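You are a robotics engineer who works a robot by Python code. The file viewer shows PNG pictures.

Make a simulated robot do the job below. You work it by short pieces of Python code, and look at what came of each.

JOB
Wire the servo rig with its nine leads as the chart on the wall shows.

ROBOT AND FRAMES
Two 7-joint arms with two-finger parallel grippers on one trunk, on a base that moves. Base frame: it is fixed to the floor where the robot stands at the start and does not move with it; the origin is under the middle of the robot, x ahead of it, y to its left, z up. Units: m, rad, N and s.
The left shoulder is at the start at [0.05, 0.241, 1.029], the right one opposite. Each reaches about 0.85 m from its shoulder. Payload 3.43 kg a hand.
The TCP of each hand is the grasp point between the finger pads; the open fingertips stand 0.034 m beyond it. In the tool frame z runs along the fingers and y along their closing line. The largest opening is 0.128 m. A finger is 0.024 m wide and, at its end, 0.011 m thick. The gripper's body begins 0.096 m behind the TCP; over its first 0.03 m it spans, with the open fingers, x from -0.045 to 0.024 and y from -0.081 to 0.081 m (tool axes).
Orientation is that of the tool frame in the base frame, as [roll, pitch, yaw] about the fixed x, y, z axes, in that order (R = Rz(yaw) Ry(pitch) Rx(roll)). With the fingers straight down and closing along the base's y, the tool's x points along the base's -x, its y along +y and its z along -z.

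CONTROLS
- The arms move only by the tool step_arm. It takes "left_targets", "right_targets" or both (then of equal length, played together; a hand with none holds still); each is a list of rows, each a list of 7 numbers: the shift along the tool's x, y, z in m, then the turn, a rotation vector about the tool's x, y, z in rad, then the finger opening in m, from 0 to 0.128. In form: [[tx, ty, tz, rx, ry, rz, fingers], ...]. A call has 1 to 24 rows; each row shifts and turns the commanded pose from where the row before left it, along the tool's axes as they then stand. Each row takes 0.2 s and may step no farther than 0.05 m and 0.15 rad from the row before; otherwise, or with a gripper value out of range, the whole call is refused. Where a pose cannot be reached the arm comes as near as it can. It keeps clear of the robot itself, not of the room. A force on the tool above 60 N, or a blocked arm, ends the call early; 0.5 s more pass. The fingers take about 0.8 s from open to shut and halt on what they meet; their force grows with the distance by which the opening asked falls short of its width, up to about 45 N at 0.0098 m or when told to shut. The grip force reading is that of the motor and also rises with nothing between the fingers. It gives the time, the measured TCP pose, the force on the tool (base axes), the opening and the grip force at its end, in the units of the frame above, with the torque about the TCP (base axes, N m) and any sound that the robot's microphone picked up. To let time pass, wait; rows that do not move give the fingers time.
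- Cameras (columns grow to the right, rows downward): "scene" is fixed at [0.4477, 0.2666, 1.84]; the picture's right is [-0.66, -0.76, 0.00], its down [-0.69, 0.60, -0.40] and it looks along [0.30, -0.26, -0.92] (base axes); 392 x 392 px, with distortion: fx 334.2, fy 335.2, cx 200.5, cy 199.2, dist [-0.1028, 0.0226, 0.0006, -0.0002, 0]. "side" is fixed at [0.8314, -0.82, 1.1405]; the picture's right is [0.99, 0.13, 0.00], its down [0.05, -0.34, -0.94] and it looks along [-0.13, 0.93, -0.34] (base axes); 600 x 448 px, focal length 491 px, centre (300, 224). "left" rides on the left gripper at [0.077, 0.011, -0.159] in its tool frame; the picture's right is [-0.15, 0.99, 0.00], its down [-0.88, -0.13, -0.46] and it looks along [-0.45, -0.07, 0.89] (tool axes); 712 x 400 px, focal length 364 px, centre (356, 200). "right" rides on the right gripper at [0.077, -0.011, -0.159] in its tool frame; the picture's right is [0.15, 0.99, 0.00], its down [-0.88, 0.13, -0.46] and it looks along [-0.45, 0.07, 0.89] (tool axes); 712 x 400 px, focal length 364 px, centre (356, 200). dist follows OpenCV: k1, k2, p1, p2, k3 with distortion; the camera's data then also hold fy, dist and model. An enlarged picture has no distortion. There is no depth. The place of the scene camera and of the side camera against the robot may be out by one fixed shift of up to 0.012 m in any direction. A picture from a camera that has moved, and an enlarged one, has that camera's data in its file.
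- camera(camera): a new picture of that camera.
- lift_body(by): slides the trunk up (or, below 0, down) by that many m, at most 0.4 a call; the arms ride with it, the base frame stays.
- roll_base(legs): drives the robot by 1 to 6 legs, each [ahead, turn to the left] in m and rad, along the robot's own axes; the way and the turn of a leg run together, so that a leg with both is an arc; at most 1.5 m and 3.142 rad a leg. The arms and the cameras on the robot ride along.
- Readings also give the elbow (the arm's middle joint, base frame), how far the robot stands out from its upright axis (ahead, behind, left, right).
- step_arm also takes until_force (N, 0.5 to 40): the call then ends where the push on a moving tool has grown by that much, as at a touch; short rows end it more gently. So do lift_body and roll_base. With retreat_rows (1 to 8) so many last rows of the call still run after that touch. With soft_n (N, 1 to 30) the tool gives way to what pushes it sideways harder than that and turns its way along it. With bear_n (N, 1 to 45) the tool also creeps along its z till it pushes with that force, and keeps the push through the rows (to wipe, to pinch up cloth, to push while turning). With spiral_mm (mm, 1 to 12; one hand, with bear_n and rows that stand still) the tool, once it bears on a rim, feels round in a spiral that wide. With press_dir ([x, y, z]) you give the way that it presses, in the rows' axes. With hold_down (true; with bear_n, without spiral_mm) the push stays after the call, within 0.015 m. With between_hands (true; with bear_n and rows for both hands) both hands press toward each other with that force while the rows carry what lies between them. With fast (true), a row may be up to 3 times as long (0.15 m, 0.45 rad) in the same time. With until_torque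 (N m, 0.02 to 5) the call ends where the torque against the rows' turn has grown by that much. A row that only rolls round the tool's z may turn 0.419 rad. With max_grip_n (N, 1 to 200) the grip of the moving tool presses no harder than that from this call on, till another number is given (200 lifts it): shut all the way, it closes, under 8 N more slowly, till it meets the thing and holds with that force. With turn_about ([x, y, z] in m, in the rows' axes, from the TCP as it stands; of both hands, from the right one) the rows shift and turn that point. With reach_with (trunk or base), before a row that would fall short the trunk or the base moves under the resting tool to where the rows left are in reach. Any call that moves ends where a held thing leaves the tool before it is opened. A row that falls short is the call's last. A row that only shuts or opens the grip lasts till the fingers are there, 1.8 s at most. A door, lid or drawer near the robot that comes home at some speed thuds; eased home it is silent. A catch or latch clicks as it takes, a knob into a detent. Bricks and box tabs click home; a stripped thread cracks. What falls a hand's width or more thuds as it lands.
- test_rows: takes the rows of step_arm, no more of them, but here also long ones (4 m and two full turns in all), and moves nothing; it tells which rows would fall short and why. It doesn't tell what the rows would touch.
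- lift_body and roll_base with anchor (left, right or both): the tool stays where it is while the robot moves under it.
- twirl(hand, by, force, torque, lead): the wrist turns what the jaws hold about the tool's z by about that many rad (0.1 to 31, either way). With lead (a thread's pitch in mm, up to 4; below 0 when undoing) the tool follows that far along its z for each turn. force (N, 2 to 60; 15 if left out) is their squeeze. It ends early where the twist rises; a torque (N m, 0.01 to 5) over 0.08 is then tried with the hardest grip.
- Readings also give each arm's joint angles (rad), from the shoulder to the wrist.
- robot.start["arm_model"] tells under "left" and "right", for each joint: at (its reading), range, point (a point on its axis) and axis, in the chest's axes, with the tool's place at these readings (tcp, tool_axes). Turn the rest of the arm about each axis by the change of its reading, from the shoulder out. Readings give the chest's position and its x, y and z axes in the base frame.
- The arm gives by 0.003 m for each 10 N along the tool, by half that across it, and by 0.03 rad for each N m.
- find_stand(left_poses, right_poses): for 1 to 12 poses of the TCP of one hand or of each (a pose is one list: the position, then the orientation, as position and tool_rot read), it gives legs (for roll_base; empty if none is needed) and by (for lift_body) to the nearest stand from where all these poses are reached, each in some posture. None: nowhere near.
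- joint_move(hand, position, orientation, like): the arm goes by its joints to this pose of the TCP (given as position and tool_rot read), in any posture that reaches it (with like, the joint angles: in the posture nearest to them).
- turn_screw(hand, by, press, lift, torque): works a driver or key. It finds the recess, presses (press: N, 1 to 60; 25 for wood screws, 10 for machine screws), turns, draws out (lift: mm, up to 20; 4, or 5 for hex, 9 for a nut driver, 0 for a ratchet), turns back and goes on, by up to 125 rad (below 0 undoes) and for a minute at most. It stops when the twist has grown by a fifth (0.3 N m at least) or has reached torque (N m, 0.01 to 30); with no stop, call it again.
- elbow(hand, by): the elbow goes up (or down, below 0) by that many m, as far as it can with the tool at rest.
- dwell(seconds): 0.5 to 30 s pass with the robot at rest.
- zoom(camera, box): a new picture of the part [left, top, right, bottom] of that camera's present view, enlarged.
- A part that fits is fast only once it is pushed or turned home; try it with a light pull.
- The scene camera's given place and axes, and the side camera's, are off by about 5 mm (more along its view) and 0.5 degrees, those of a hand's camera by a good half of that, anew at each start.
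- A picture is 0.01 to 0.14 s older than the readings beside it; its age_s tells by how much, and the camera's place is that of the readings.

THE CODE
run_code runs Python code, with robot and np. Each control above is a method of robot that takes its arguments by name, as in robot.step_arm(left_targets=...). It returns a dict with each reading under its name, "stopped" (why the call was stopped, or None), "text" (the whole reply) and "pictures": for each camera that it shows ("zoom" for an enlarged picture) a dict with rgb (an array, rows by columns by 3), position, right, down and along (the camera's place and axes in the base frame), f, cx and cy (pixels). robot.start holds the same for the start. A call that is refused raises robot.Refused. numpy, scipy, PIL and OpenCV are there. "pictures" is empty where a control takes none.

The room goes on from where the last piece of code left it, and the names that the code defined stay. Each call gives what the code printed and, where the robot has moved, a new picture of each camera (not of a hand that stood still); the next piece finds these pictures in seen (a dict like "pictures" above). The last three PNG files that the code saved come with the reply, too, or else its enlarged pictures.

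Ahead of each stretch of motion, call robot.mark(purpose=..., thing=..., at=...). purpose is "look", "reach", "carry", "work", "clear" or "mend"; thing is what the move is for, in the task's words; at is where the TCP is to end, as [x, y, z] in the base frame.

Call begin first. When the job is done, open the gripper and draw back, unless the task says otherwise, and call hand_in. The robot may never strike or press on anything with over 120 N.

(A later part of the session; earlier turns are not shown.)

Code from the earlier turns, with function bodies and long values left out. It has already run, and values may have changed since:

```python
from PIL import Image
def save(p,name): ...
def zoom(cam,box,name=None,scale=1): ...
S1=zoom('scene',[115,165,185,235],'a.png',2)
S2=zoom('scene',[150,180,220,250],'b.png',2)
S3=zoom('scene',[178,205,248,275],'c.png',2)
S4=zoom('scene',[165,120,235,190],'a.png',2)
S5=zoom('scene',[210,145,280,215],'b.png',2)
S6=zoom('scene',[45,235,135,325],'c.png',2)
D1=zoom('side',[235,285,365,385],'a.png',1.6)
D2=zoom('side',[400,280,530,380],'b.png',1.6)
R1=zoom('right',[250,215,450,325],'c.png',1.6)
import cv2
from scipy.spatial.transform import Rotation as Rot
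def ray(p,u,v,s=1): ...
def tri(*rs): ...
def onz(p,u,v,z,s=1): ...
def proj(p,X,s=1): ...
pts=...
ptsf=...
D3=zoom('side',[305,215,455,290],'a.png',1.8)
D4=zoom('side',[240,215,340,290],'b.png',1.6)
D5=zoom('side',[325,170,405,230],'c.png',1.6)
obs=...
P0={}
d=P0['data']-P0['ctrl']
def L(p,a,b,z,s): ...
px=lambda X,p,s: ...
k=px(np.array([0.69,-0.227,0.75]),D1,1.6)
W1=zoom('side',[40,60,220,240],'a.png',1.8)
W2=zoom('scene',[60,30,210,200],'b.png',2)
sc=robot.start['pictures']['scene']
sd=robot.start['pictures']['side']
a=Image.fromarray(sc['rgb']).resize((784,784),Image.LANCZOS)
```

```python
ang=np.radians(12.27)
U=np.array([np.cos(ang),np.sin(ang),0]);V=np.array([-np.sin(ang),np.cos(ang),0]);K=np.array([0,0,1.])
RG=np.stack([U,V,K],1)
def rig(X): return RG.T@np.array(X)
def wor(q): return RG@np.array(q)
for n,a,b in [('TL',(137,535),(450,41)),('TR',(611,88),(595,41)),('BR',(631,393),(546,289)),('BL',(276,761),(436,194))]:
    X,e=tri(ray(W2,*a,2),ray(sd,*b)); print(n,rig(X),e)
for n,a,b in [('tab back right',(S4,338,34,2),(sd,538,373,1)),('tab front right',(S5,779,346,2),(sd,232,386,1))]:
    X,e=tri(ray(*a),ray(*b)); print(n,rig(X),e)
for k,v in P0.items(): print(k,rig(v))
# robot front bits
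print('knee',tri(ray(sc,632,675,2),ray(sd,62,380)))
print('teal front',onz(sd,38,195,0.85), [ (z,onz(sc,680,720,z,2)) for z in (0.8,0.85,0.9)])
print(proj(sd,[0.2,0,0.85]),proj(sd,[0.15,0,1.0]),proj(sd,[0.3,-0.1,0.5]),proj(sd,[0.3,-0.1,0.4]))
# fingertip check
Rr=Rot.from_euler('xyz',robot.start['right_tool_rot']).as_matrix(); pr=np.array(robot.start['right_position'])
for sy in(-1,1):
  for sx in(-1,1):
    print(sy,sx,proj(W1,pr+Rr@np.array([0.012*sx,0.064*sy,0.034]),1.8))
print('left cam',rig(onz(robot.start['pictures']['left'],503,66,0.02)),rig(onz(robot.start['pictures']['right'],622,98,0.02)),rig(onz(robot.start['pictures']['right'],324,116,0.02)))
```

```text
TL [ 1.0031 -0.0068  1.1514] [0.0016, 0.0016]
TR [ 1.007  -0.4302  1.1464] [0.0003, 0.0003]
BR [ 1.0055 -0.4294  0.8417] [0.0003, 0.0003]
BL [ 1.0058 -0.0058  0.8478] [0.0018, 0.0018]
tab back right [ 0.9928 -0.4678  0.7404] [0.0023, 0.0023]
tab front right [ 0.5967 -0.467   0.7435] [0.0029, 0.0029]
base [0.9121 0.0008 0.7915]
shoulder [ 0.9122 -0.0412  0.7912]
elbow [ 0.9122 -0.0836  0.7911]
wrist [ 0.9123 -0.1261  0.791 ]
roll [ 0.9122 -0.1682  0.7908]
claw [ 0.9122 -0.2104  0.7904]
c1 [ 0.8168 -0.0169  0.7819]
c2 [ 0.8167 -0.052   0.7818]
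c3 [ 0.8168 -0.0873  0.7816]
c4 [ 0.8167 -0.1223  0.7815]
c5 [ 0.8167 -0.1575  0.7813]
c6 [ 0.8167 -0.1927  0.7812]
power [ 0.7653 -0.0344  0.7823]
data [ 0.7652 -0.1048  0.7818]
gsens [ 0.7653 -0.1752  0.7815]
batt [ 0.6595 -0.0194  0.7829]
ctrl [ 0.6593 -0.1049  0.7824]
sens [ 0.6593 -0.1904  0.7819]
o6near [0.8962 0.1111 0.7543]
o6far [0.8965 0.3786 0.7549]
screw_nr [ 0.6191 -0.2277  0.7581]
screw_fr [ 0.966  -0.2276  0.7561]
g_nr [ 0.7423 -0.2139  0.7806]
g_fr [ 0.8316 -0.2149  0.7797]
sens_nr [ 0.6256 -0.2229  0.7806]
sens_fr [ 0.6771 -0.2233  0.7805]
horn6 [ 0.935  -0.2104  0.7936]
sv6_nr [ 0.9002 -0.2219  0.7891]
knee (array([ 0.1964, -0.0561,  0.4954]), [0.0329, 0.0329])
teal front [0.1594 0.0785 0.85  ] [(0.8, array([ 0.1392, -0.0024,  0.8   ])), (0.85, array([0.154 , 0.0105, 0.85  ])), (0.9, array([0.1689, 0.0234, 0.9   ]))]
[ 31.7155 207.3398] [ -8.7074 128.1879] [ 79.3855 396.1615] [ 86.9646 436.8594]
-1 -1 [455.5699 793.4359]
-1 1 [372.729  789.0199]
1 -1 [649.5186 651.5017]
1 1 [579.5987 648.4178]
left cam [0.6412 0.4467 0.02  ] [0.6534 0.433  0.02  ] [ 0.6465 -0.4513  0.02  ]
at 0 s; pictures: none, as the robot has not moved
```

```python
from scipy.optimize import least_squares
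AM=robot.start['arm_model']
def fk(h,q,full=False):
    m=AM[h]; R=np.eye(3); t=np.zeros(3); pts=[]
    for i in range(7):
        p=np.array(m['point'][i]); a=np.array(m['axis'][i]); a=a/np.linalg.norm(a)
        pts.append(R@p+t)
        Ri=Rot.from_rotvec(a*(q[i]-m['at'][i])).as_matrix()
        t=t+R@(p-Ri@p); R=R@Ri
    T=R@np.array(m['tcp'])+t; Rt=R@np.array(m['tool_axes']).T
    return (T,Rt,pts) if full else (T,Rt)
def ik(h,p,R,q0,w=0.02):
    rg=np.array(AM[h]['range'])
    def f(q):
        T,Rt=fk(h,q)
        return np.r_[(T-p)*10,Rot.from_matrix(Rt@R.T).as_rotvec()*2,w*(q-q0)]
    s=least_squares(f,np.clip(q0,rg[:,0]+0.021,rg[:,1]-0.021),bounds=(rg[:,0]+0.02,rg[:,1]-0.02))
    T,Rt=fk(h,s.x)
    return s.x,np.linalg.norm(T-p),np.linalg.norm(Rot.from_matrix(Rt@R.T).as_rotvec())
def toolR(a,n,th):
    # a: plug axis (to its tip), n: plug normal on the camera side
    a=np.array(a,float);n=np.array(n,float)
    z=np.cos(th)*a-np.sin(th)*n; x=np.sin(th)*a+np.cos(th)*n
    return np.stack([x,np.cross(z,x),z],1)
TH=np.radians(28)
eu,ev,ek=np.eye(3)
Rpick=toolR(eu,ek,TH); RinsR=toolR(-ek,-ev,TH); RinsL=toolR(-ek,ev,np.radians(30)); RpickL=toolR(-ev,ek,TH)
def tcp_from_tip(tip,R): return np.array(tip)-R[:,2]*0.034
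def seq(h,poses,u0,v0,zc,q0):
    q=np.array(q0); 
    T,R=fk(h,q)
    for name,tip,Rn in poses:
        p=tcp_from_tip(tip,Rn)-np.array([u0,v0,zc])
        dv=Rot.from_matrix(R.T@Rn).as_rotvec(); worst=0
        for s in np.linspace(0,1,9)[1:]:
            q,e1,e2=ik(h,T+(p-T)*s,R@Rot.from_rotvec(dv*s).as_matrix(),q); worst=max(worst,e1)
        T,R=p,Rn
        print(f'{name:8s}',q.round(2),round(e1,4),round(e2,3),'worst',round(worst,4),'elbow',(fk(h,q,True)[2][3]+[u0,v0,zc]).round(2))
    return q
mid=toolR(eu,ek,np.radians(75))@np.eye(3)
Rdown=lambda yaw: Rot.from_euler('xyz',[np.pi,0,yaw]).as_matrix()
for zc in (1.1,1.18):
  for sgn in (1,-1):
    print('zc',zc,sgn)
    seq('right',[('turn',(0.8,-0.33,0.98),Rdown(sgn*np.pi/2)),('pick1',(0.92,-0.27,0.755),Rpick),('pick8',(0.95,-0.45,0.755),Rpick),('lift',(0.75,-0.35,1.0),toolR((eu-ek)/2**.5,(eu+ek)/2**.5,TH)),('hand',(0.72,-0.2,1.05),RinsR),('claw',(0.912,-0.22,0.8),RinsR),('shld',(0.912,-0.05,0.8),RinsR),('c3',(0.817,-0.1,0.79),RinsR),('sens',(0.66,-0.2,0.79),RinsR)],0.33,-0.12,zc,AM['right']['at'])
  seq('left',[('hand',(0.72,-0.16,0.88),RinsL),('base',(0.912,0.0,0.8),RinsL),('roll',(0.912,-0.17,0.8),RinsL),('c1',(0.817,-0.017,0.79),RinsL),('batt',(0.66,-0.02,0.79),RinsL),('up',(0.8,0.1,0.9),RinsL)],0.33,-0.12,zc,AM['left']['at'])
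```

```text
zc 1.1 1
turn     [ 1.69  0.7  -1.26  1.63 -1.45  1.95 -0.6 ] 0.0 0.0 worst 0.0 elbow [ 0.63 -0.55  1.14]
pick1    [ 1.75  0.25 -2.55  1.9  -2.84  1.22  2.43] 0.0064 0.088 worst 0.0064 elbow [ 0.68 -0.43  1.14]
pick8    [ 0.16 -0.11  0.38  1.82 -2.84  0.93 -0.5 ] 0.0 0.0 worst 0.0133 elbow [ 0.45 -0.34  0.8 ]
lift     [ 1.54  0.9  -0.94  2.13 -1.56  1.99  1.16] 0.0 0.0 worst 0.0007 elbow [ 0.59 -0.59  1.1 ]
hand     [ 1.63  0.74 -1.    1.89 -1.15  1.67  2.86] 0.0 0.0 worst 0.0 elbow [ 0.62 -0.56  1.12]
claw     [ 1.27  0.5  -1.21  1.14 -1.48  1.38  2.12] 0.0 0.0 worst 0.0 elbow [ 0.65 -0.49  1.02]
shld     [ 1.32  0.09 -1.28  0.9  -1.57  1.29  2.29] 0.0 0.0 worst 0.0 elbow [ 0.68 -0.37  1.03]
c3       [ 1.22  0.45 -1.31  1.56 -1.64  1.24  2.59] 0.0 0.0 worst 0.0 elbow [ 0.65 -0.48  1.01]
sens     [ 1.08  0.97 -1.31  2.28 -1.71  1.17  2.81] 0.0 0.0 worst 0.0 elbow [ 0.55 -0.61  1.02]
zc 1.1 -1
turn     [ 1.67  0.67 -1.22  1.98 -1.52  1.99 -2.98] 0.0654 0.476 worst 0.0654 elbow [ 0.63 -0.54  1.13]
pick1    [ 1.73  0.02 -2.55  1.98 -2.7   1.55 -2.98] 0.0639 0.744 worst 0.0648 elbow [ 0.69 -0.35  1.13]
pick8    [ 1.56  0.34 -2.55  1.74 -2.84  1.55 -2.98] 0.063 1.017 worst 0.063 elbow [ 0.68 -0.45  1.08]
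lift     [ 2.95 -0.38 -2.55  2.49 -2.28  0.51 -2.98] 0.1517 0.627 worst 0.1559 elbow [ 0.45 -0.24  1.37]
hand     [ 1.37  0.48 -0.58  2.02 -1.38  1.99 -2.98] 0.0295 0.206 worst 0.139 elbow [ 0.66 -0.5   1.06]
claw     [ 2.02  0.46 -2.55  1.78 -1.86  0.19 -2.98] 0.0341 0.453 worst 0.0452 elbow [ 0.64 -0.49  1.21]
shld     [ 1.96  0.08 -2.43  1.56 -1.57  0.21 -2.98] 0.0297 0.393 worst 0.0329 elbow [ 0.67 -0.37  1.2 ]
c3       [ 2.09  0.17 -2.55  1.86 -1.58  0.11 -2.98] 0.019 0.25 worst 0.0282 elbow [ 0.65 -0.4   1.24]
sens     [ 2.16  0.63 -2.55  2.37 -1.83  0.37 -2.98] 0.01 0.093 worst 0.0173 elbow [ 0.6  -0.54  1.23]
hand     [ 1.88  0.51 -1.86  2.12 -1.57  0.81 -2.98] 0.0136 0.153 worst 0.0136 elbow [0.65 0.26 1.18]
base     [ 2.01  0.53 -2.55  1.79 -1.92  0.17 -2.98] 0.0354 0.469 worst 0.0354 elbow [0.63 0.27 1.2 ]
roll     [ 2.    0.09 -2.53  1.59 -1.57  0.08 -2.98] 0.0292 0.39 worst 0.0339 elbow [0.67 0.14 1.21]
c1       [ 2.07  0.58 -2.55  2.02 -1.9   0.25 -2.98] 0.0273 0.326 worst 0.0279 elbow [0.62 0.28 1.21]
batt     [ 2.13  0.76 -2.55  2.4  -1.92  0.42 -2.98] 0.0152 0.13 worst 0.026 elbow [0.59 0.33 1.21]
up       [ 2.4   0.93 -2.55  2.28 -1.85  0.62 -2.98] 0.058 0.562 worst 0.058 elbow [0.52 0.36 1.23]
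zc 1.18 1
turn     [ 1.5   0.74 -1.25  1.73 -1.58  1.85 -0.6 ] 0.0 0.0 worst 0.0 elbow [ 0.62 -0.56  1.17]
pick1    [ 1.54  0.16 -2.55  1.67 -2.84  1.21  2.43] 0.0105 0.153 worst 0.0105 elbow [ 0.69 -0.4   1.15]
pick8    [ 0.04  0.24  0.04  1.59 -2.84  0.56 -0.06] 0.0002 0.003 worst 0.0183 elbow [ 0.41 -0.44  0.88]
lift     [ 1.14  0.88 -0.77  2.24 -1.81  1.99  1.13] 0.0 0.0 worst 0.0014 elbow [ 0.58 -0.59  1.11]
hand     [ 1.22  0.68 -0.75  2.02 -1.42  1.75  2.86] 0.0 0.0 worst 0.0 elbow [ 0.62 -0.55  1.11]
claw     [ 1.03  0.4  -0.97  1.03 -1.74  1.39  2.  ] 0.0 0.0 worst 0.0 elbow [ 0.64 -0.47  1.04]
shld     [ 1.12  0.   -1.05  0.77 -1.84  1.28  2.15] 0.0 0.0 worst 0.0 elbow [ 0.66 -0.34  1.05]
c3       [ 0.91  0.35 -1.08  1.46 -1.91  1.31  2.45] 0.0 0.0 worst 0.0 elbow [ 0.62 -0.45  1.  ]
sens     [ 0.62  0.87 -1.04  2.17 -1.96  1.23  2.65] 0.0 0.0 worst 0.0 elbow [ 0.51 -0.59  1.01]
zc 1.18 -1
turn     [ 2.48  0.47 -2.55  2.21 -1.6   0.82 -2.98] 0.0437 0.47 worst 0.0437 elbow [ 0.57 -0.49  1.39]
pick1    [ 1.48  0.06 -2.55  1.71 -2.84  1.48 -2.98] 0.0424 0.815 worst 0.0424 elbow [ 0.69 -0.37  1.13]
pick8    [ 1.39  0.29 -2.55  1.5  -2.84  1.44 -2.98] 0.0504 1.016 worst 0.0504 elbow [ 0.67 -0.44  1.11]
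lift     [ 2.95 -0.38 -2.55  2.49 -2.36  0.34 -2.98] 0.1402 0.446 worst 0.1689 elbow [ 0.45 -0.24  1.45]
hand     [ 1.17  0.48 -0.61  2.16 -1.55  1.99 -2.98] 0.0349 0.248 worst 0.1182 elbow [ 0.64 -0.49  1.09]
claw     [ 1.82  0.43 -2.55  1.63 -1.96  0.12 -2.98] 0.0295 0.406 worst 0.0364 elbow [ 0.66 -0.48  1.24]
shld     [ 1.81 -0.01 -2.55  1.42 -1.61  0.08 -2.98] 0.0275 0.357 worst 0.0287 elbow [ 0.69 -0.35  1.24]
c3       [ 1.87  0.15 -2.55  1.71 -1.69  0.11 -2.98] 0.0153 0.205 worst 0.0257 elbow [ 0.68 -0.4   1.25]
sens     [ 1.88  0.62 -2.55  2.21 -2.02  0.32 -2.98] 0.004 0.041 worst 0.0133 elbow [ 0.63 -0.53  1.24]
hand     [ 2.07  0.28 -2.37  2.06 -1.57  0.28 -2.98] 0.0083 0.102 worst 0.0083 elbow [0.65 0.19 1.31]
base     [ 1.81  0.5  -2.55  1.64 -2.02  0.08 -2.98] 0.0303 0.421 worst 0.0303 elbow [0.65 0.26 1.23]
roll     [ 1.8   0.06 -2.55  1.45 -1.66  0.05 -2.98] 0.0269 0.352 worst 0.0294 elbow [0.69 0.13 1.23]
c1       [ 1.84  0.55 -2.55  1.86 -2.02  0.17 -2.98] 0.0214 0.276 worst 0.0252 elbow [0.64 0.27 1.24]
batt     [ 1.85  0.74 -2.55  2.24 -2.12  0.34 -2.98] 0.0084 0.079 worst 0.02 elbow [0.61 0.32 1.23]
up       [ 2.15  0.93 -2.55  2.19 -2.05  0.52 -2.98] 0.0503 0.491 worst 0.0503 elbow [0.55 0.36 1.27]
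at 0 s; pictures: none, as the robot has not moved
```

```python
Rmid=lambda f: Rpick@Rot.from_rotvec(Rot.from_matrix(Rpick.T@RinsR).as_rotvec()*f).as_matrix()
for (u0,v0,zc) in ((0.33,-0.12,1.13),(0.30,-0.12,1.10)):
    print('stand',u0,v0,zc)
    q0,_,_=ik('right',tcp_from_tip((0.88,-0.27,0.85),Rpick)-[u0,v0,zc],Rpick,np.array([0.9,0.6,-0.8,1.8,0.3,-0.9,-0.3])); print(q0)
    seq('right',[('pick1',(0.92,-0.27,0.755),Rpick),('pick8',(0.95,-0.45,0.755),Rpick),('lift',(0.8,-0.35,0.95),Rmid(0.4)),('hand',(0.72,-0.2,1.05),RinsR),('claw',(0.912,-0.22,0.8),RinsR),('shld',(0.912,-0.05,0.8),RinsR),('c3',(0.817,-0.1,0.79),RinsR),('sens',(0.66,-0.2,0.79),RinsR),('up',(0.75,-0.28,0.9),RinsR),('pick',(0.9,-0.33,0.755),Rpick)],u0,v0,zc,q0)
    q0,_,_=ik('left',tcp_from_tip((0.72,-0.1,0.95),RinsL)-[u0,v0,zc],RinsL,np.array([1.2,0.6,-1.2,1.8,1.6,-1.3,-0.5])); print(q0)
    seq('left',[('hand',(0.72,-0.16,0.88),RinsL),('base',(0.912,0.0,0.8),RinsL),('roll',(0.912,-0.17,0.8),RinsL),('c1',(0.817,-0.017,0.79),RinsL),('batt',(0.66,-0.02,0.79),RinsL),('up',(0.8,0.1,0.9),RinsL),('pickL',(0.896,0.12,0.755),RpickL)],u0,v0,zc,q0)
```

```text
stand 0.33 -0.12 1.13
[ 1.0502  0.7721 -1.5811  2.1844 -0.0396 -1.4127 -1.557 ]
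pick1    [ 0.94  0.67 -1.64  1.84 -0.2  -1.19 -1.44] 0.0 0.0 worst 0.0 elbow [ 0.59 -0.54  0.98]
pick8    [ 0.97  1.06 -1.63  1.74 -0.25 -0.7  -1.35] 0.0 0.0 worst 0.0 elbow [ 0.52 -0.62  1.03]
lift     [ 1.5   1.05 -1.3   2.32  1.13 -1.6  -1.23] 0.0 0.0 worst 0.0 elbow [ 0.55 -0.62  1.12]
hand     [ 1.59  0.78 -1.05  1.95  1.96 -1.59 -0.31] 0.0 0.0 worst 0.0 elbow [ 0.61 -0.57  1.14]
claw     [ 1.24  0.5  -1.26  1.11  1.67 -1.32 -1.06] 0.0 0.0 worst 0.0 elbow [ 0.65 -0.49  1.04]
shld     [ 1.29  0.08 -1.32  0.87  1.59 -1.23 -0.89] 0.0 0.0 worst 0.0 elbow [ 0.68 -0.37  1.05]
c3       [ 1.2   0.44 -1.37  1.53  1.49 -1.17 -0.58] 0.0 0.0 worst 0.0 elbow [ 0.65 -0.48  1.03]
sens     [ 1.07  0.97 -1.39  2.25  1.36 -1.09 -0.36] 0.0 0.0 worst 0.0 elbow [ 0.55 -0.61  1.04]
up       [ 1.29  1.05 -1.2   1.96  1.8  -1.36 -0.7 ] 0.0 0.0 worst 0.0 elbow [ 0.55 -0.62  1.09]
pick     [ 1.12  0.84 -1.91  1.95 -0.23 -1.14 -1.25] 0.0 0.0 worst 0.0 elbow [ 0.58 -0.58  1.03]
[ 1.3437  0.6812 -1.1227  2.0345  1.676  -1.412  -0.2488]
hand     [ 1.25  0.52 -1.26  1.97  1.46 -1.29 -0.19] 0.0 0.0 worst 0.0 elbow [0.65 0.26 1.05]
base     [ 1.2   0.53 -1.19  1.1   1.67 -1.34 -1.12] 0.0 0.0 worst 0.0 elbow [0.64 0.26 1.04]
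roll     [ 1.25  0.16 -1.26  0.93  1.57 -1.24 -0.91] 0.0 0.0 worst 0.0 elbow [0.68 0.15 1.04]
c1       [ 1.09  0.76 -1.22  1.62  1.61 -1.22 -0.84] 0.0 0.0 worst 0.0 elbow [0.59 0.32 1.03]
batt     [ 0.94  1.05 -1.27  2.25  1.41 -1.09 -0.48] 0.0 0.0 worst 0.0 elbow [0.52 0.38 1.03]
up       [ 1.21  1.05 -1.08  1.69  1.85 -1.47 -0.97] 0.0 0.0 worst 0.0 elbow [0.54 0.38 1.08]
pickL    [ 1.09  0.45 -1.14  0.13  2.29 -1.66  1.05] 0.0036 0.021 worst 0.0036 elbow [0.64 0.24 1.01]
stand 0.3 -0.12 1.1
[ 1.1444  0.7602 -1.5413  2.1349  0.0841 -1.3768 -1.6083]
pick1    [ 1.02  0.66 -1.61  1.81 -0.09 -1.16 -1.5 ] 0.0 0.0 worst 0.0 elbow [ 0.57 -0.54  0.96]
pick8    [ 1.05  1.04 -1.6   1.71 -0.09 -0.67 -1.48] 0.0 0.0 worst 0.0 elbow [ 0.5  -0.62  1.01]
lift     [ 1.57  0.99 -1.29  2.19  1.2  -1.61 -1.31] 0.0 0.0 worst 0.0 elbow [ 0.54 -0.61  1.11]
hand     [ 1.66  0.71 -1.07  1.77  1.98 -1.65 -0.37] 0.0 0.0 worst 0.0 elbow [ 0.59 -0.55  1.13]
claw     [ 1.33  0.4  -1.26  0.91  1.7  -1.38 -1.14] 0.0 0.0 worst 0.0 elbow [ 0.64 -0.46  1.04]
shld     [ 1.38 -0.03 -1.3   0.6   1.65 -1.29 -1.02] 0.0 0.0 worst 0.0 elbow [ 0.65 -0.33  1.05]
c3       [ 1.27  0.4  -1.35  1.41  1.57 -1.23 -0.64] 0.0 0.0 worst 0.0 elbow [ 0.63 -0.46  1.02]
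sens     [ 1.15  0.94 -1.35  2.17  1.49 -1.15 -0.41] 0.0 0.0 worst 0.0 elbow [ 0.53 -0.6   1.02]
up       [ 1.37  0.97 -1.19  1.83  1.84 -1.44 -0.73] 0.0 0.0 worst 0.0 elbow [ 0.54 -0.61  1.07]
pick     [ 1.19  0.84 -1.86  1.92 -0.12 -1.09 -1.32] 0.0 0.0 worst 0.0 elbow [ 0.55 -0.58  1.01]
[ 1.4124  0.6299 -1.1002  1.8935  1.733  -1.4704 -0.3129]
hand     [ 1.32  0.49 -1.22  1.85  1.55 -1.34 -0.26] 0.0 0.0 worst 0.0 elbow [0.63 0.25 1.04]
base     [ 1.29  0.44 -1.17  0.91  1.68 -1.42 -1.19] 0.0 0.0 worst 0.0 elbow [0.63 0.24 1.03]
roll     [ 1.34  0.05 -1.23  0.7   1.61 -1.31 -1.03] 0.0 0.0 worst 0.0 elbow [0.65 0.12 1.03]
c1       [ 1.16  0.69 -1.2   1.5   1.65 -1.3  -0.87] 0.0 0.0 worst 0.0 elbow [0.58 0.31 1.01]
batt     [ 1.02  1.01 -1.22  2.17  1.52 -1.17 -0.51] 0.0 0.0 worst 0.0 elbow [0.51 0.37 1.01]
up       [ 1.29  0.95 -1.06  1.54  1.84 -1.56 -0.98] 0.0 0.0 worst 0.0 elbow [0.54 0.36 1.06]
pickL    [ 1.16  0.44 -1.1   0.13  2.23 -1.65  1.12] 0.0096 0.056 worst 0.0101 elbow [0.62 0.24 0.99]
at 0 s; pictures: none, as the robot has not moved
```

```python
ST=dict(robot.start)
def upd(r):
    global ST
    for k,v in r.items():
        if k!='pictures': ST[k]=v
    return r
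def pose(h):  # rig frame
    return rig(ST[h+'_position']), RG.T@Rot.from_euler('xyz',ST[h+'_tool_rot']).as_matrix()
def eul(R): return Rot.from_matrix(R).as_euler('xyz').tolist()
robot.mark(purpose='reach',thing='first orange lead',at=wor([0.88,-0.27,0.77]).tolist())
r=upd(robot.lift_body(by=0.08)); print(r['stopped'],r['chest position'])
zc=r['chest position'][2]
pR=tcp_from_tip((0.52,-0.23,0.90),Rpick)
qR,e1,e2=ik('right',pR-[0,0,zc],Rpick,np.array([1.1,0.75,-1.55,2.1,0.05,-1.35,-1.55])); print(qR,e1,e2)
pL=tcp_from_tip((0.38,0.04,0.93),RinsL)
qL,e1,e2=ik('left',pL-[0,0,zc],RinsL,np.array([1.35,0.68,-1.12,2.0,1.7,-1.4,-0.3])); print(qL,e1,e2)
try:
    r=upd(robot.joint_move(hand='right',position=pR.tolist(),orientation=eul(Rpick),like=qR.tolist())); print(r['text'])
    r=upd(robot.joint_move(hand='left',position=pL.tolist(),orientation=eul(RinsL),like=qL.tolist())); print(r['text'])
except robot.Refused as e: print('refused',e)
```

```text
None [0.0, -0.0004, 1.1065]
[ 1.1752  1.139  -1.5019  2.4479  0.1607 -1.3157 -1.6408] 1.0633247357395791e-05 5.670369374656703e-05
[ 1.3439  0.7567 -1.1075  2.0881  1.7149 -1.4116 -0.2633] 2.3515479423378614e-06 1.2695517602303725e-05
t: 6.4
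left_position: [0.4134, 0.1563, 1.0699]
left_tool_rot: [3.141, 0.0, -3.139]
left_force: [0.5, 0.6, 0.6]
left_wrist_torque: [0.0, 0.03, 0.05]
left_grip_width: 0.1281
left_grasp_force: 0.0
left_joint angles: [1.906, 0.641, -1.36, 1.754, -1.213, 1.913, -1.936]
left_elbow: [0.2919, 0.4123, 1.1995]
right_position: [0.4892, -0.2301, 0.9162]
right_tool_rot: [3.135, -1.084, 0.008]
right_force: [0.8, 0.8, -0.2]
right_wrist_torque: [-0.04, -0.02, 0.01]
right_grip_width: 0.128
right_grasp_force: 0.0
right_joint angles: [1.119, 1.138, -1.454, 2.445, 0.145, -1.314, -1.662]
right_elbow: [0.1853, -0.515, 1.0493]
trunk travel left (down, up): [-0.28, 0.121]
robot x, y, heading: [0.0042, -0.0022, -0.001]
stands out: [0.526, 0.28, 0.476, 0.573]
chest position: [0.0005, 0.0004, 1.1069]
chest axes: [[1.0, 0.0, 0.0001], [0.0, 1.0, 0.0], [-0.0001, 0.0, 1.0]]
t: 12.2
left_position: [0.3779, 0.0575, 0.9595]
left_tool_rot: [3.141, 0.524, 1.568]
left_force: [-0.9, -0.3, -1.1]
left_wrist_torque: [0.0, -0.01, 0.02]
left_grip_width: 0.1281
left_grasp_force: 0.0
left_joint angles: [1.321, 0.754, -1.091, 2.093, 1.7, -1.421, -0.262]
left_elbow: [0.2807, 0.4397, 1.0569]
right_position: [0.4895, -0.2301, 0.9167]
right_tool_rot: [3.136, -1.086, 0.009]
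right_force: [1.0, 0.6, -0.6]
right_wrist_torque: [0.02, 0.03, 0.02]
right_grip_width: 0.128
right_grasp_force: 0.0
right_joint angles: [1.14, 1.138, -1.478, 2.445, 0.143, -1.312, -1.651]
right_elbow: [0.1851, -0.5135, 1.05]
trunk travel left (down, up): [-0.28, 0.121]
robot x, y, heading: [0.0042, -0.0022, -0.001]
stands out: [0.526, 0.28, 0.509, 0.572]
chest position: [-0.0006, -0.0011, 1.1095]
chest axes: [[1.0, 0.0, 0.0], [0.0, 1.0, 0.0], [0.0, 0.0, 1.0]]
at 12 s; pictures: scene, right, left, side
```

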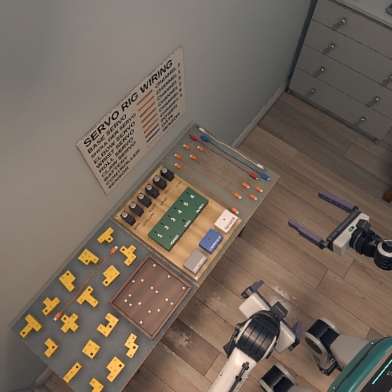

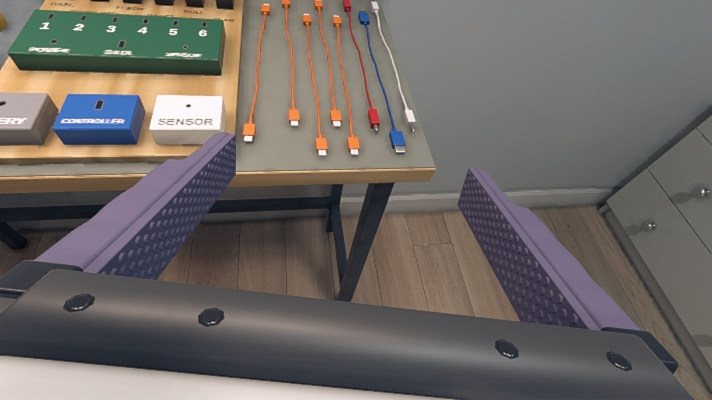

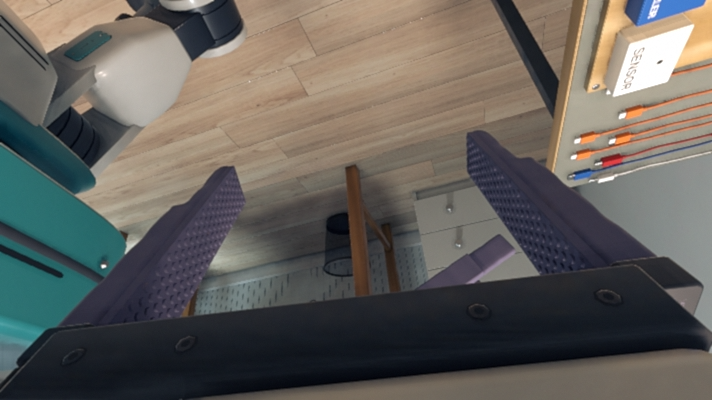

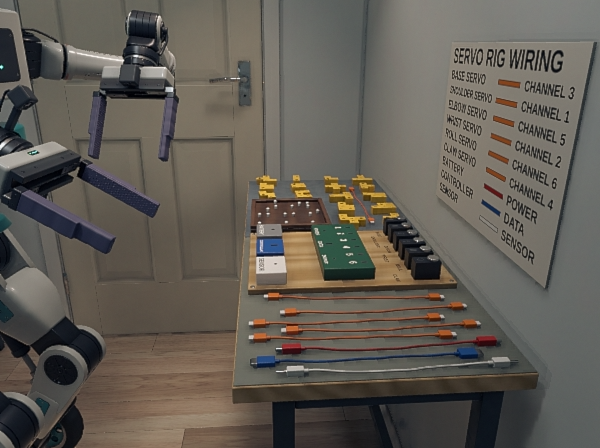

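```python
def camR(p): return np.stack([p['right'],p['down'],p['along']],1)
def toolpose_w(h,S=None):
    S=S or ST
    return np.array(S[h+'_position']),Rot.from_euler('xyz',S[h+'_tool_rot']).as_matrix()
for h in('left','right'):
    for S,p in((robot.start,robot.start['pictures'][h]),(ST,seen[h])):
        T,R=toolpose_w(h,S); print(h,R.T@(p['position']-T),(R.T@camR(p)).T.ravel())
r=robot.camera(camera='right'); print(r.keys()); print(r['text'])
def show(items,name,cols=None,h=None):
    ims=[Image.fromarray(i['rgb'] if isinstance(i,dict) else i) for i in items]
    cols=cols or len(ims); w=max(i.width for i in ims); hh=max(i.height for i in ims)
    out=Image.new('RGB',(w*cols,hh*((len(ims)+cols-1)//cols)))
    for k,i in enumerate(ims): out.paste(i,((k%cols)*w,(k//cols)*hh))
    out.save(name)
SIZE={'scene':(392,392),'side':(600,448),'left':(712,400),'right':(712,400)}
def zoom_at(cam,u,v,k=6):
    W,H=SIZE[cam]; w=W/k; h=H/k
    l=min(max(u-w/2,0),W-w); t=min(max(v-h/2,0),H-h)
    z=robot.zoom(camera=cam,box=[l,t,l+w,t+h])['pictures']['zoom']; z['cam']=cam
    return z
ST1=dict(ST)
Fa=zoom_at('side',130,226,5); Fb=zoom_at('side',130,158,5)
Fc=zoom_at('scene',305,208,6)
Fd=zoom_at('right',232,155,6);Fe=zoom_at('right',468,188,6);Ff=zoom_at('left',238,188,6);Fg=zoom_at('left',472,152,6)
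show([Fa,Fb],'a.png'); show([Fd,Fe,Ff,Fg],'b.png',2); Image.fromarray(Fc['rgb']).resize((784,784),Image.LANCZOS).save('c.png')
print({k:v for k,v in Fd.items() if k!='rgb'})
```

```text
left [ 0.0778  0.0114 -0.1562] [-0.1476  0.9891  0.0009 -0.8806 -0.1309 -0.4554 -0.4502 -0.0681  0.8903]
left [ 0.0779  0.0113 -0.1576] [-0.1459  0.9893 -0.0034 -0.88   -0.1314 -0.4563 -0.4519 -0.0635  0.8898]
right [ 0.0773 -0.0113 -0.1583] [ 0.1457  0.9893  0.0004 -0.8798  0.1297 -0.4575 -0.4527  0.0664  0.8892]
right [ 0.0776 -0.0114 -0.1577] [ 0.1459  0.9893 -0.0006 -0.8802  0.1295 -0.4565 -0.4515  0.0671  0.8896]
dict_keys(['stopped', 'text', 'taken', 'pictures'])
taken
{'position': array([ 0.3861, -0.2187,  1.0588]), 'right': array([ 0.0715, -0.9887,  0.1319]), 'down': array([-0.8136, -0.1343, -0.5657]), 'along': array([ 0.577 , -0.0669, -0.8139]), 'f': 2184.5, 'cx': 1100.4, 'cy': 470.2, 'age_s': 0.053, 'cam': 'right'}
at 12 s; pictures: a.png, b.png, c.png
```

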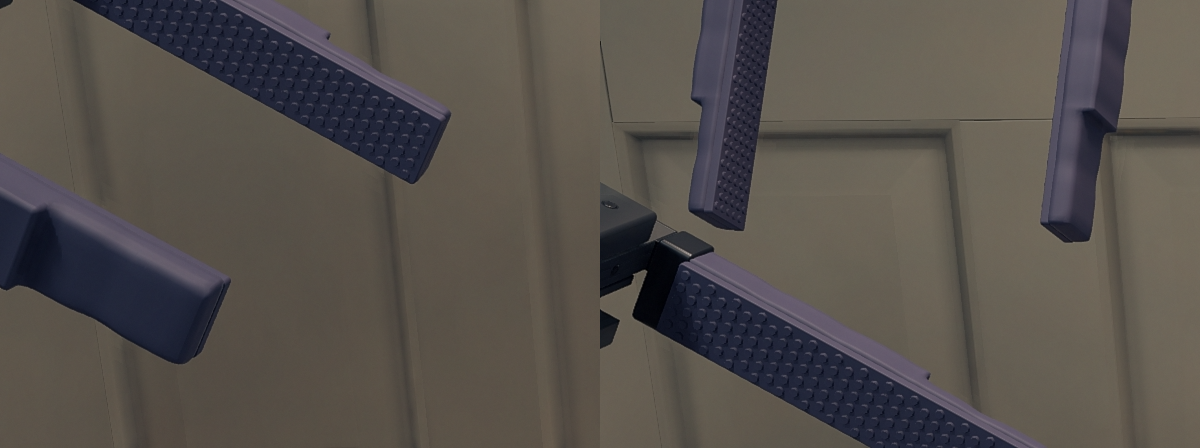

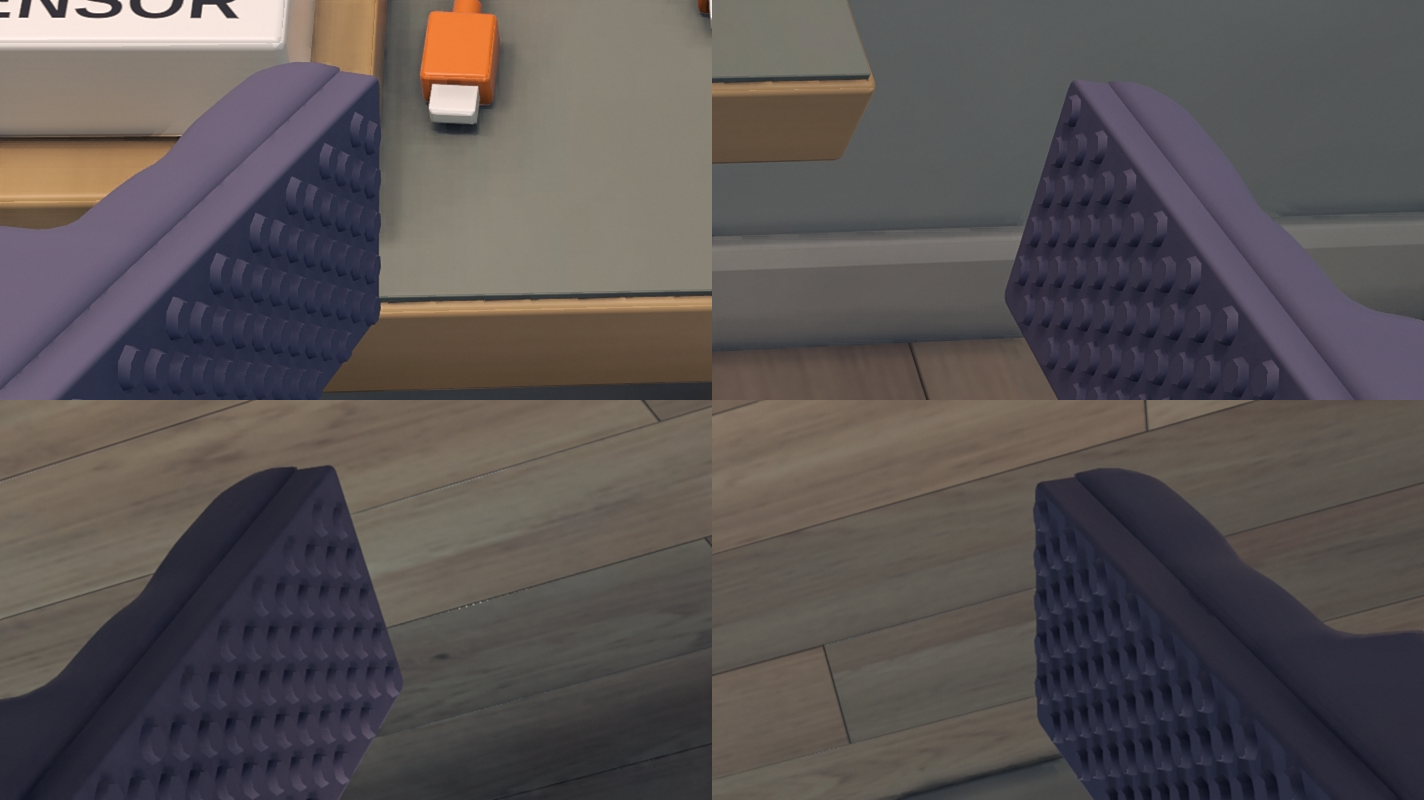

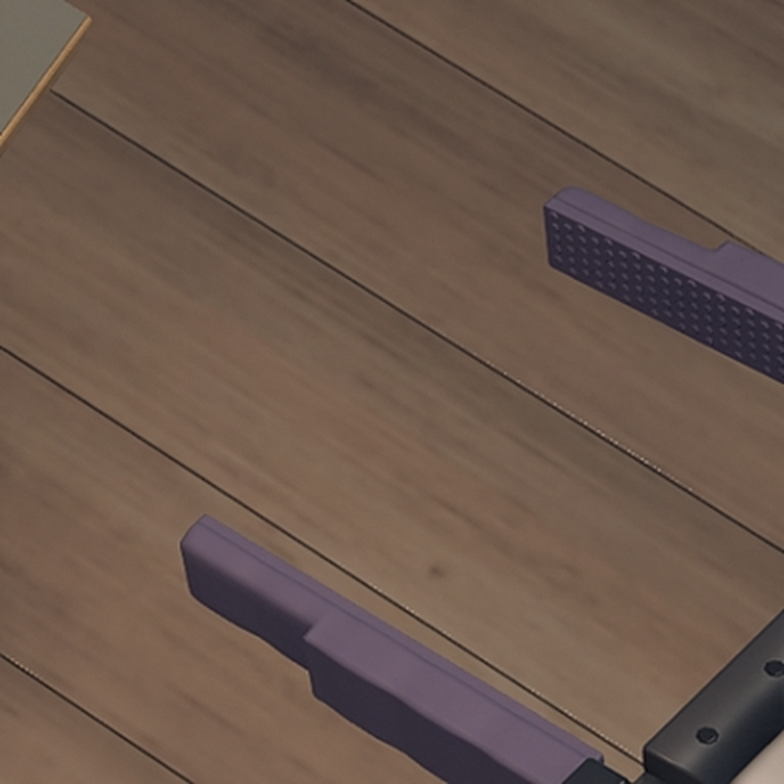

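```python
from scipy import ndimage, optimize, signal
CAL={c:np.zeros(6) for c in SIZE}
MOUNT={}
for h,sg in(('left',1),('right',-1)):
    Rm=np.array([[-0.1455*sg,0.9893,0],[-0.88,-0.1295*sg,-0.4565],[-0.4516,-0.0665*sg,0.8897]]).T
    u_,_,v_=np.linalg.svd(Rm); MOUNT[h]=(np.array([0.0775,0.0113*sg,-0.158]),u_@v_)
def tag(z,cam,S=None):
    z['cam']=cam
    z['tools']={h:(rig(toolpose_w(h,S)[0]),RG.T@toolpose_w(h,S)[1],(S or ST)[h+'_grip_width']) for h in('left','right')}
    return z
USE_TOOL=True
def campose(z,cal=None):  # rig frame, corrected
    c=z['cam']; d=(cal or CAL)[c]
    if c in MOUNT and USE_TOOL:
        T,R,_=z['tools'][c]; o=T+R@MOUNT[c][0]; Rc=R@MOUNT[c][1]
    else:
        o=rig(z['position']); Rc=RG.T@camR(z)
    return o+Rc@d[:3], Rc@Rot.from_rotvec(d[3:]).as_matrix()
def P(z,X,cal=None):
    o,Rc=campose(z,cal); q=(np.asarray(X)-o)@Rc
    return np.stack([z['cx']+z['f']*q[...,0]/q[...,2],z['cy']+z['f']*q[...,1]/q[...,2]],-1)
def RAY(z,u,v):
    o,Rc=campose(z); d=Rc@np.array([(u-z['cx'])/z['f'],(v-z['cy'])/z['f'],1]); return o,d/np.linalg.norm(d)
def ONZ(z,u,v,h):
    o,d=RAY(z,u,v); return o+d*(h-o[2])/d[2]
def zoom_at(cam,u,v,k=6):
    W,H=SIZE[cam]; w=W/k; h=H/k
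    l=min(max(u-w/2,0),W-w); t=min(max(v-h/2,0),H-h)
    return tag(robot.zoom(camera=cam,box=[l,t,l+w,t+h])['pictures']['zoom'],cam)
def full(cam): return tag(robot.camera(camera=cam)['pictures'][cam],cam)
BASEP={'scene':tag(dict(sc),'scene'),'side':tag(dict(sd),'side')}
def pix(cam,X):
    if cam in BASEP: z=BASEP[cam]
    else: z=tag({'cx':356.,'cy':200.,'f':363.9},cam)
    uv=P(z,X)
    if cam=='scene':
        x=(uv-[z['cx'],z['cy']])/z['f']; r2=x@x; uv=np.array([z['cx'],z['cy']])+z['f']*x*(1-0.1028*r2+0.0226*r2*r2)
    return uv
def look(cam,X,k=6): return zoom_at(cam,*pix(cam,X),k)
def rectify(z,C,e1,e2,half=(0.015,0.015),res=1e-4):
    a=np.arange(-half[0],half[0]+res/2,res); b=np.arange(-half[1],half[1]+res/2,res)
    X=np.asarray(C)+a[None,:,None]*np.asarray(e1)+b[:,None,None]*np.asarray(e2)
    uv=(P(z,X)-0.5).astype(np.float32)
    return cv2.remap(z['rgb'],uv[...,0],uv[...,1],cv2.INTER_CUBIC,borderMode=cv2.BORDER_REPLICATE)
SK={k:rig(v) for k,v in P0.items() if k in('base','shoulder','elbow','wrist','roll','claw','c1','c2','c3','c4','c5','c6','power','data','gsens','batt','ctrl','sens')}
SH={k:(0.0045,0.0028) for k in SK}; SH.update(data=(0.0068,0.0029),ctrl=(0.0068,0.0029),power=(0.0034,),batt=(0.0034,),gsens=(0.0024,),sens=(0.0024,))
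def find_socket(z,k,C=None,rng=0.008):
    C=SK[k] if C is None else C; s=SH[k]; res=1e-4; m=0.0016
    hx,hy=(s[0]+m,s[-1]+m)
    im=rectify(z,C,eu,ev,(rng+hx,rng+hy),res).astype(np.float32).mean(2)
    a=np.arange(-hx,hx+res/2,res)[None,:]; b=np.arange(-hy,hy+res/2,res)[:,None]
    d=np.maximum(abs(a)-s[0],abs(b)-s[1]) if len(s)==2 else np.hypot(a,b)-s[0]
    if k=='sens': T=np.tanh((d+0.0002)/0.0003)
    else: T=(1-(d/0.0005)**2)*np.exp(-d**2/2/0.0005**2)
    T=(T*(d<m)).astype(np.float32)
    R=cv2.matchTemplate(im,T,cv2.TM_CCOEFF_NORMED); j,i=np.unravel_index(R.argmax(),R.shape)
    X=C+eu*(i-(R.shape[1]-1)/2)*res+ev*(j-(R.shape[0]-1)/2)*res
    return X,float(R.max())
OBS=[]
def lite(z): return {k:v for k,v in z.items() if k!='rgb'}
def add_sockets(cam,names,rng=0.008,thr=0.35,name='a.png'):
    ims=[]
    for k in names:
        uv=pix(cam,SK[k]); W,H=SIZE[cam]
        if not(8<uv[0]<W-8 and 8<uv[1]<H-8): continue
        z=look(cam,SK[k]); X,s=find_socket(z,k,rng=rng)
        print(cam,k,((X-SK[k])*1000).round(1)[:2],round(s,2),end=' | ')
        im=rectify(z,X,eu,ev,(0.009,0.006)); im[60,:,0]=255; im[:,90,0]=255; ims.append(im)
        if s>thr: OBS.append((lite(z),('S',k),P(z,X),0.7))
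    print()
    return ims
ims=add_sockets('scene',SK)+add_sockets('side',SK)+add_sockets('right',SK,0.012)+add_sockets('left',['sens'],0.012)
show(ims,'a.png',6)
for z,c in((Fa,'side'),(Fb,'side'),(Fc,'scene'),(Fd,'right'),(Fe,'right'),(Ff,'left'),(Fg,'left')): tag(z,c)
for z,h,sx,sy,uv in [(Fd,'right',1,-1,(379,76)),(Fd,'right',-1,-1,(380,320)),(Fe,'right',1,1,(361,80)),(Fe,'right',-1,1,(293,298)),
  (Ff,'left',1,-1,(333,65)),(Ff,'left',-1,-1,(403,287)),(Fg,'left',1,1,(325,83)),(Fg,'left',-1,1,(326,320)),
  (Fa,'right',1,-1,(447,117)),(Fa,'right',-1,-1,(411,184)),(Fa,'right',1,1,(231,279)),
  (Fb,'left',-1,-1,(113,211)),(Fb,'left',1,-1,(145,230)),(Fb,'left',-1,1,(441,223)),(Fb,'left',1,1,(463,241)),
  (Fc,'right',1,1,(272,103)),(Fc,'right',-1,1,(274.5,132.5)),(Fc,'right',1,-1,(102.5,257))]:
    OBS.append((lite(z),('F',h,sx,sy),np.array(uv,float),2.0))
```

```text
scene base [ 0.5 -0.3] 0.66 | scene shoulder [ 0.3 -0.5] 0.66 | scene elbow [ 2.1 -0.4] 0.66 | scene wrist [ 0.6 -0.3] 0.68 | scene roll [ 0.6 -0.5] 0.67 | scene claw [ 0.7 -0.7] 0.66 | scene c1 [2.2 0. ] 0.55 | scene c2 [ 2.4 -0.1] 0.57 | scene c3 [ 0.3 -0.2] 0.56 | scene c4 [ 0.4 -0.3] 0.57 | scene c5 [ 0.7 -0.4] 0.56 | scene c6 [ 2.4 -0.4] 0.57 | scene power [1.2 0. ] 0.49 | scene data [1.6 6. ] 0.46 | scene gsens [ 1.2 -0.2] 0.53 | scene batt [1.4 0.1] 0.71 | scene ctrl [1.5 6.2] 0.48 | scene sens [1.5 0.1] 0.76 | 
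side base [-0.7 -1.1] 0.53 | side shoulder [-2.5 -1.3] 0.55 | side elbow [-2.6 -1.4] 0.6 | side wrist [-2.8 -1.5] 0.59 | side roll [-1.3 -1.5] 0.63 | side claw [-2.8 -1.3] 0.64 | side c1 [-2.4 -1.1] 0.44 | side c2 [-0.8 -1.4] 0.48 | side c3 [-2.5 -1.2] 0.5 | side c4 [-2.6 -1.5] 0.5 | side c5 [-2.6 -1.4] 0.53 | side c6 [-2.7 -1.6] 0.55 | side power [-1.6 -1.5] 0.54 | side data [-1.6 -1.2] 0.48 | side gsens [-1.9 -1.3] 0.58 | side batt [-1.4 -1.1] 0.18 | side ctrl [-1.4 -7. ] 0.38 | side sens [-1.7 -0.9] 0.76 | 
right c1 [1.7 0.3] 0.32 | right c2 [ -7.5 -12. ] 0.32 | right c3 [-12.   -5.9] 0.28 | right c4 [-12.   -5.4] 0.27 | right c5 [-12.   -4.6] 0.27 | right c6 [10.3  1.1] 0.3 | right power [-10.   -9.9] 0.17 | right data [-12.  -5.] 0.4 | right gsens [-12.   -8.8] 0.19 | right ctrl [-12.   -4.8] 0.4 | right sens [ 9.7 -9.7] 0.36 | 
left sens [ 0.2 10.9] 0.22 |
at 12 s; pictures: a.png
```

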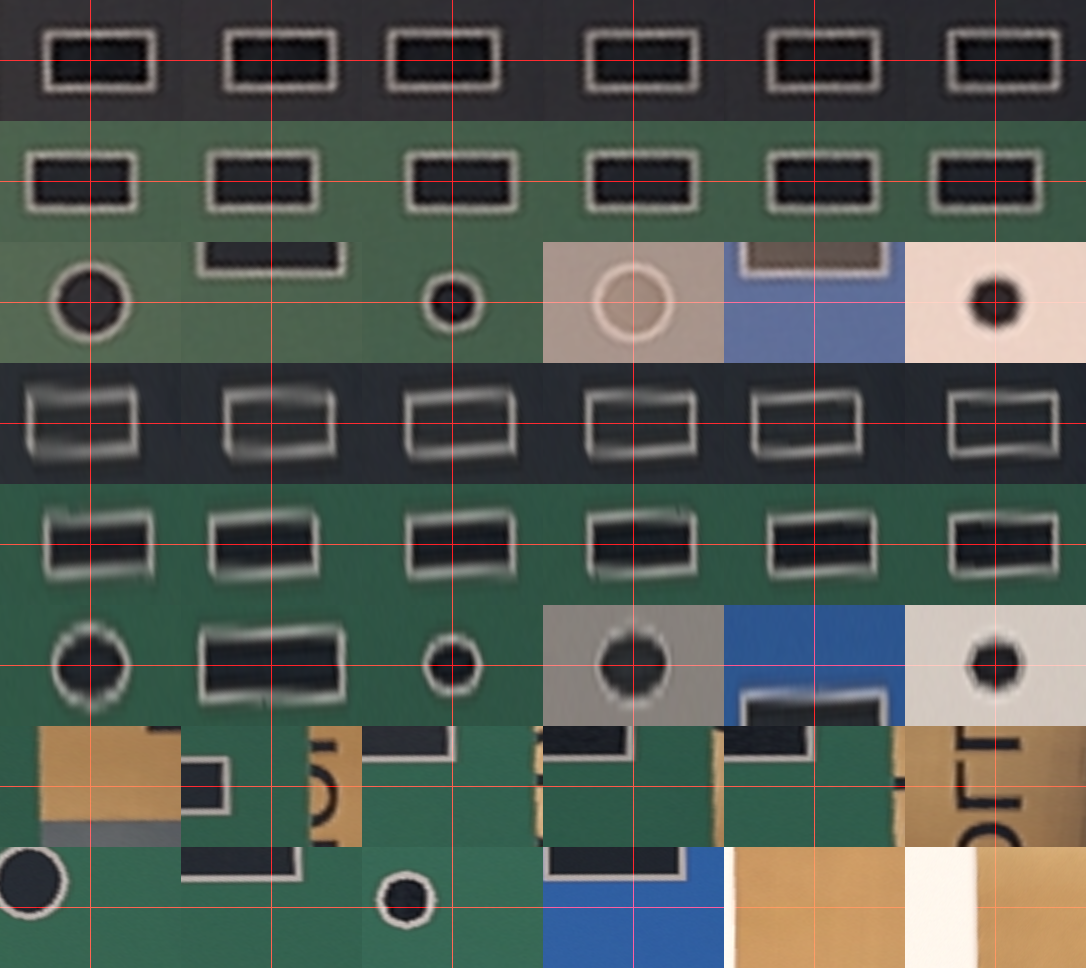

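```python
SH={k:(0.0053,0.0028) for k in SK}; SH.update(data=(0.0071,0.0035),ctrl=(0.0071,0.0035),power=(0.0037,),batt=(0.0037,),gsens=(0.0027,),sens=(0.0025,))
OBS=[o for o in OBS if o[1][0]=='F']
ims=add_sockets('scene',SK,0.004,0.45)+add_sockets('side',[k for k in SK if k!='batt'],0.004,0.45)
SK0=dict(SK)
def unpack(x):
    cal={c:x[6*i:6*i+6] for i,c in enumerate(SIZE)}
    fin=x[24:27]; S={k:x[27+3*i:30+3*i] for i,k in enumerate(SK0)}
    return cal,fin,S
XS=np.r_[np.zeros(24),0.0118,0.0007,0.0337,np.concatenate([SK0[k] for k in SK0])]
def point(z,idn,fin,S):
    if idn[0]=='S': return S[idn[1]]
    if idn[0]=='F':
        T,R,w=z['tools'][idn[1]]; return T+R@np.array([idn[2]*fin[0],idn[3]*(w/2+fin[1]),fin[2]])
def bundle(verbose=True):
    global XS,CAL,SK,FIN
    keys={}
    for z,idn,uv,sg in OBS:
        for h in ('left','right'):
            if z['cam']==h or (idn[0]=='F' and idn[1]==h): keys.setdefault((h,tuple(z['tools'][h][0].round(5))),len(keys))
    n=len(XS)
    def res(x,pr=False):
        cal,fin,S=unpack(x); out=[]
        for z,idn,uv,sg in OBS:
            z2=dict(z); z2['tools']=dict(z['tools'])
            for h in('left','right'):
                kk=keys.get((h,tuple(z['tools'][h][0].round(5))))
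                if kk is not None:
                    d=x[n+6*kk:n+6*kk+6]; T,R,w=z['tools'][h]; z2['tools'][h]=(T+d[:3],Rot.from_rotvec(d[3:]).as_matrix()@R,w)
            e=P(z2,point(z2,idn,fin,S),cal)-uv; out+=list(e/sg)
            if pr and (np.abs(e/sg).max()>1.5): print(z['cam'],idn,e.round(1))
        for c in SIZE: out+=list(cal[c][:3]/(0.003 if c in MOUNT else 0.01))+list(cal[c][3:]/(0.005 if c in MOUNT else 0.009))
        out+=list((fin-[0.0118,0.0007,0.0337])/0.0005)
        sv=['base','shoulder','elbow','wrist','roll','claw']; gr=[k for k in S if k not in sv][:9]; bx=['batt','ctrl','sens']
        for g in (sv,gr,bx): out+=[(S[k][2]-S[g[0]][2])/0.00005 for k in g[1:]]
        for kk in range(len(keys)): d=x[n+6*kk:n+6*kk+6]; out+=list(d[:3]/0.0003)+list(d[3:]/0.0012)
        return np.array(out)
    s=least_squares(res,np.r_[XS,np.zeros(6*len(keys))],x_scale=0.001,loss='soft_l1',f_scale=2.0)
    XS=s.x[:n]; CAL,FIN,SK=unpack(XS)
    if verbose:
        res(s.x,True); print('cost',round(s.cost,1),'n',len(OBS))
        for c in CAL: print(c,(CAL[c]*1000).round(1))
        print('fin',FIN); print({k:(v*1000).round(1).tolist() for k,v in SK.items()})
        print('pose noise',(s.x[n:].reshape(-1,6)*1000).round(1))
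bundle()
ims=add_sockets('right',SK,0.008,0.5)+add_sockets('left',['sens'],0.008,0.5); show(ims,'a.png',6)
bundle()
```

```text
scene base [ 1.4 -0.3] 0.86 | scene shoulder [ 1.2 -0.5] 0.87 | scene elbow [ 1.2 -0.4] 0.86 | scene wrist [ 1.5 -0.3] 0.87 | scene roll [ 1.5 -0.5] 0.87 | scene claw [ 1.5 -0.7] 0.87 | scene c1 [1.3 0. ] 0.74 | scene c2 [ 1.5 -0.1] 0.74 | scene c3 [ 1.2 -0.2] 0.75 | scene c4 [ 1.3 -0.3] 0.75 | scene c5 [ 1.6 -0.4] 0.76 | scene c6 [ 1.5 -0.4] 0.76 | scene power [1.2 0. ] 0.71 | scene data [ 1.6 -0.1] 0.61 | scene gsens [ 1.3 -0.2] 0.78 | scene batt [1.4 0.1] 0.85 | scene ctrl [1.4 0.1] 0.64 | scene sens [1.5 0.1] 0.79 | 
side base [-1.5 -1.1] 0.72 | side shoulder [-1.7 -1.3] 0.75 | side elbow [-1.8 -1.4] 0.77 | side wrist [-2.1 -1.5] 0.79 | side roll [-2.1 -1.5] 0.8 | side claw [-2.  -1.3] 0.83 | side c1 [-1.6 -1.1] 0.63 | side c2 [-1.6 -1.4] 0.67 | side c3 [-1.7 -1.2] 0.67 | side c4 [-1.8 -1.6] 0.69 | side c5 [-1.8 -1.4] 0.7 | side c6 [-1.9 -1.6] 0.73 | side power [-1.6 -1.4] 0.7 | side data [-1.6 -1.3] 0.59 | side gsens [-1.9 -1.3] 0.82 | side ctrl [-1.5 -0.8] 0.55 | side sens [-1.7 -0.9] 0.79 | 
side ('F', 'right', 1, -1) [-4.3  1.6]
side ('F', 'right', -1, -1) [ 3.  -0.6]
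cost 10.7 n 53
scene [ 7.7 -2.1 11.7 -2.9  5.3 -3.1]
side [-6.1  4.6  0.8 -4.3 -0.7 -6.4]
left [ 2.2 -0.1  0.1  0.2  2.7  2.8]
right [ 1.8 -1.3  0.4  1.1  2.2 -1.8]
fin [0.0118 0.0009 0.0336]
{'base': [901.4, -9.3, 786.5], 'shoulder': [901.4, -51.3, 786.5], 'elbow': [901.5, -93.2, 786.5], 'wrist': [901.5, -135.2, 786.5], 'roll': [901.6, -177.1, 786.5], 'claw': [901.6, -219.1, 786.5], 'c1': [807.0, -26.9, 776.6], 'c2': [807.0, -61.9, 776.6], 'c3': [807.0, -97.0, 776.6], 'c4': [807.0, -131.8, 776.6], 'c5': [807.1, -166.8, 776.6], 'c6': [807.1, -201.7, 776.6], 'power': [756.0, -44.4, 776.6], 'data': [756.0, -114.5, 776.6], 'gsens': [756.0, -184.4, 776.6], 'batt': [651.1, -29.7, 776.7], 'ctrl': [651.0, -114.7, 776.7], 'sens': [651.1, -199.7, 776.7]}
pose noise [[ 0.  -0.  -0.1  0.2  0.1 -0. ]
 [-0.   0.   0.1 -0.  -0.1  0. ]]
right c1 [3.4 0.2] 0.81 | right c2 [ 3.1 -0.1] 0.81 | right c3 [ 2.9 -0.2] 0.81 | right c4 [ 2.7 -0.6] 0.77 | right c5 [ 2.3 -0.7] 0.77 | right c6 [ 2.1 -1. ] 0.78 | right power [3.2 0.3] 0.81 | right data [ 2.6 -0.2] 0.59 | right gsens [ 2.1 -0.6] 0.83 | right ctrl [2.4 0.3] 0.51 | right sens [ 1.7 -0.2] 0.79 | 
left sens [-1.3 -0.9] 0.8 | 
right ('F', 'right', -1, -1) [-0.9 -3.4]
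side ('F', 'right', 1, -1) [-5.2  2.4]
cost 13.6 n 65
scene [ 6.8 -0.4 12.5 -0.6  6.8 -0.6]
side [-7.6  4.7  0.3 -3.8  1.1 -5.9]
left [ 1.4  0.  -0.2  0.1  6.   3.3]
right [ 1.5 -1.   0.2  1.7  3.8 -3.2]
fin [0.0118 0.0009 0.0332]
{'base': [901.6, -10.9, 787.3], 'shoulder': [901.4, -52.8, 787.3], 'elbow': [901.4, -94.7, 787.3], 'wrist': [901.4, -136.7, 787.3], 'roll': [901.3, -178.6, 787.3], 'claw': [901.3, -220.6, 787.3], 'c1': [807.1, -28.2, 777.3], 'c2': [807.1, -63.2, 777.3], 'c3': [807.0, -98.1, 777.3], 'c4': [807.0, -133.1, 777.3], 'c5': [807.0, -168.1, 777.3], 'c6': [806.9, -203.1, 777.3], 'power': [756.2, -45.6, 777.3], 'data': [756.1, -115.6, 777.3], 'gsens': [755.9, -185.5, 777.3], 'batt': [651.5, -30.6, 777.4], 'ctrl': [651.3, -115.4, 777.4], 'sens': [651.1, -200.4, 777.4]}
pose noise [[-0.1 -0.  -0.1 -0.5  0.2  0.5]
 [ 0.1  0.   0.1 -0.1 -0.3  0.1]]
at 12 s; pictures: a.png
```

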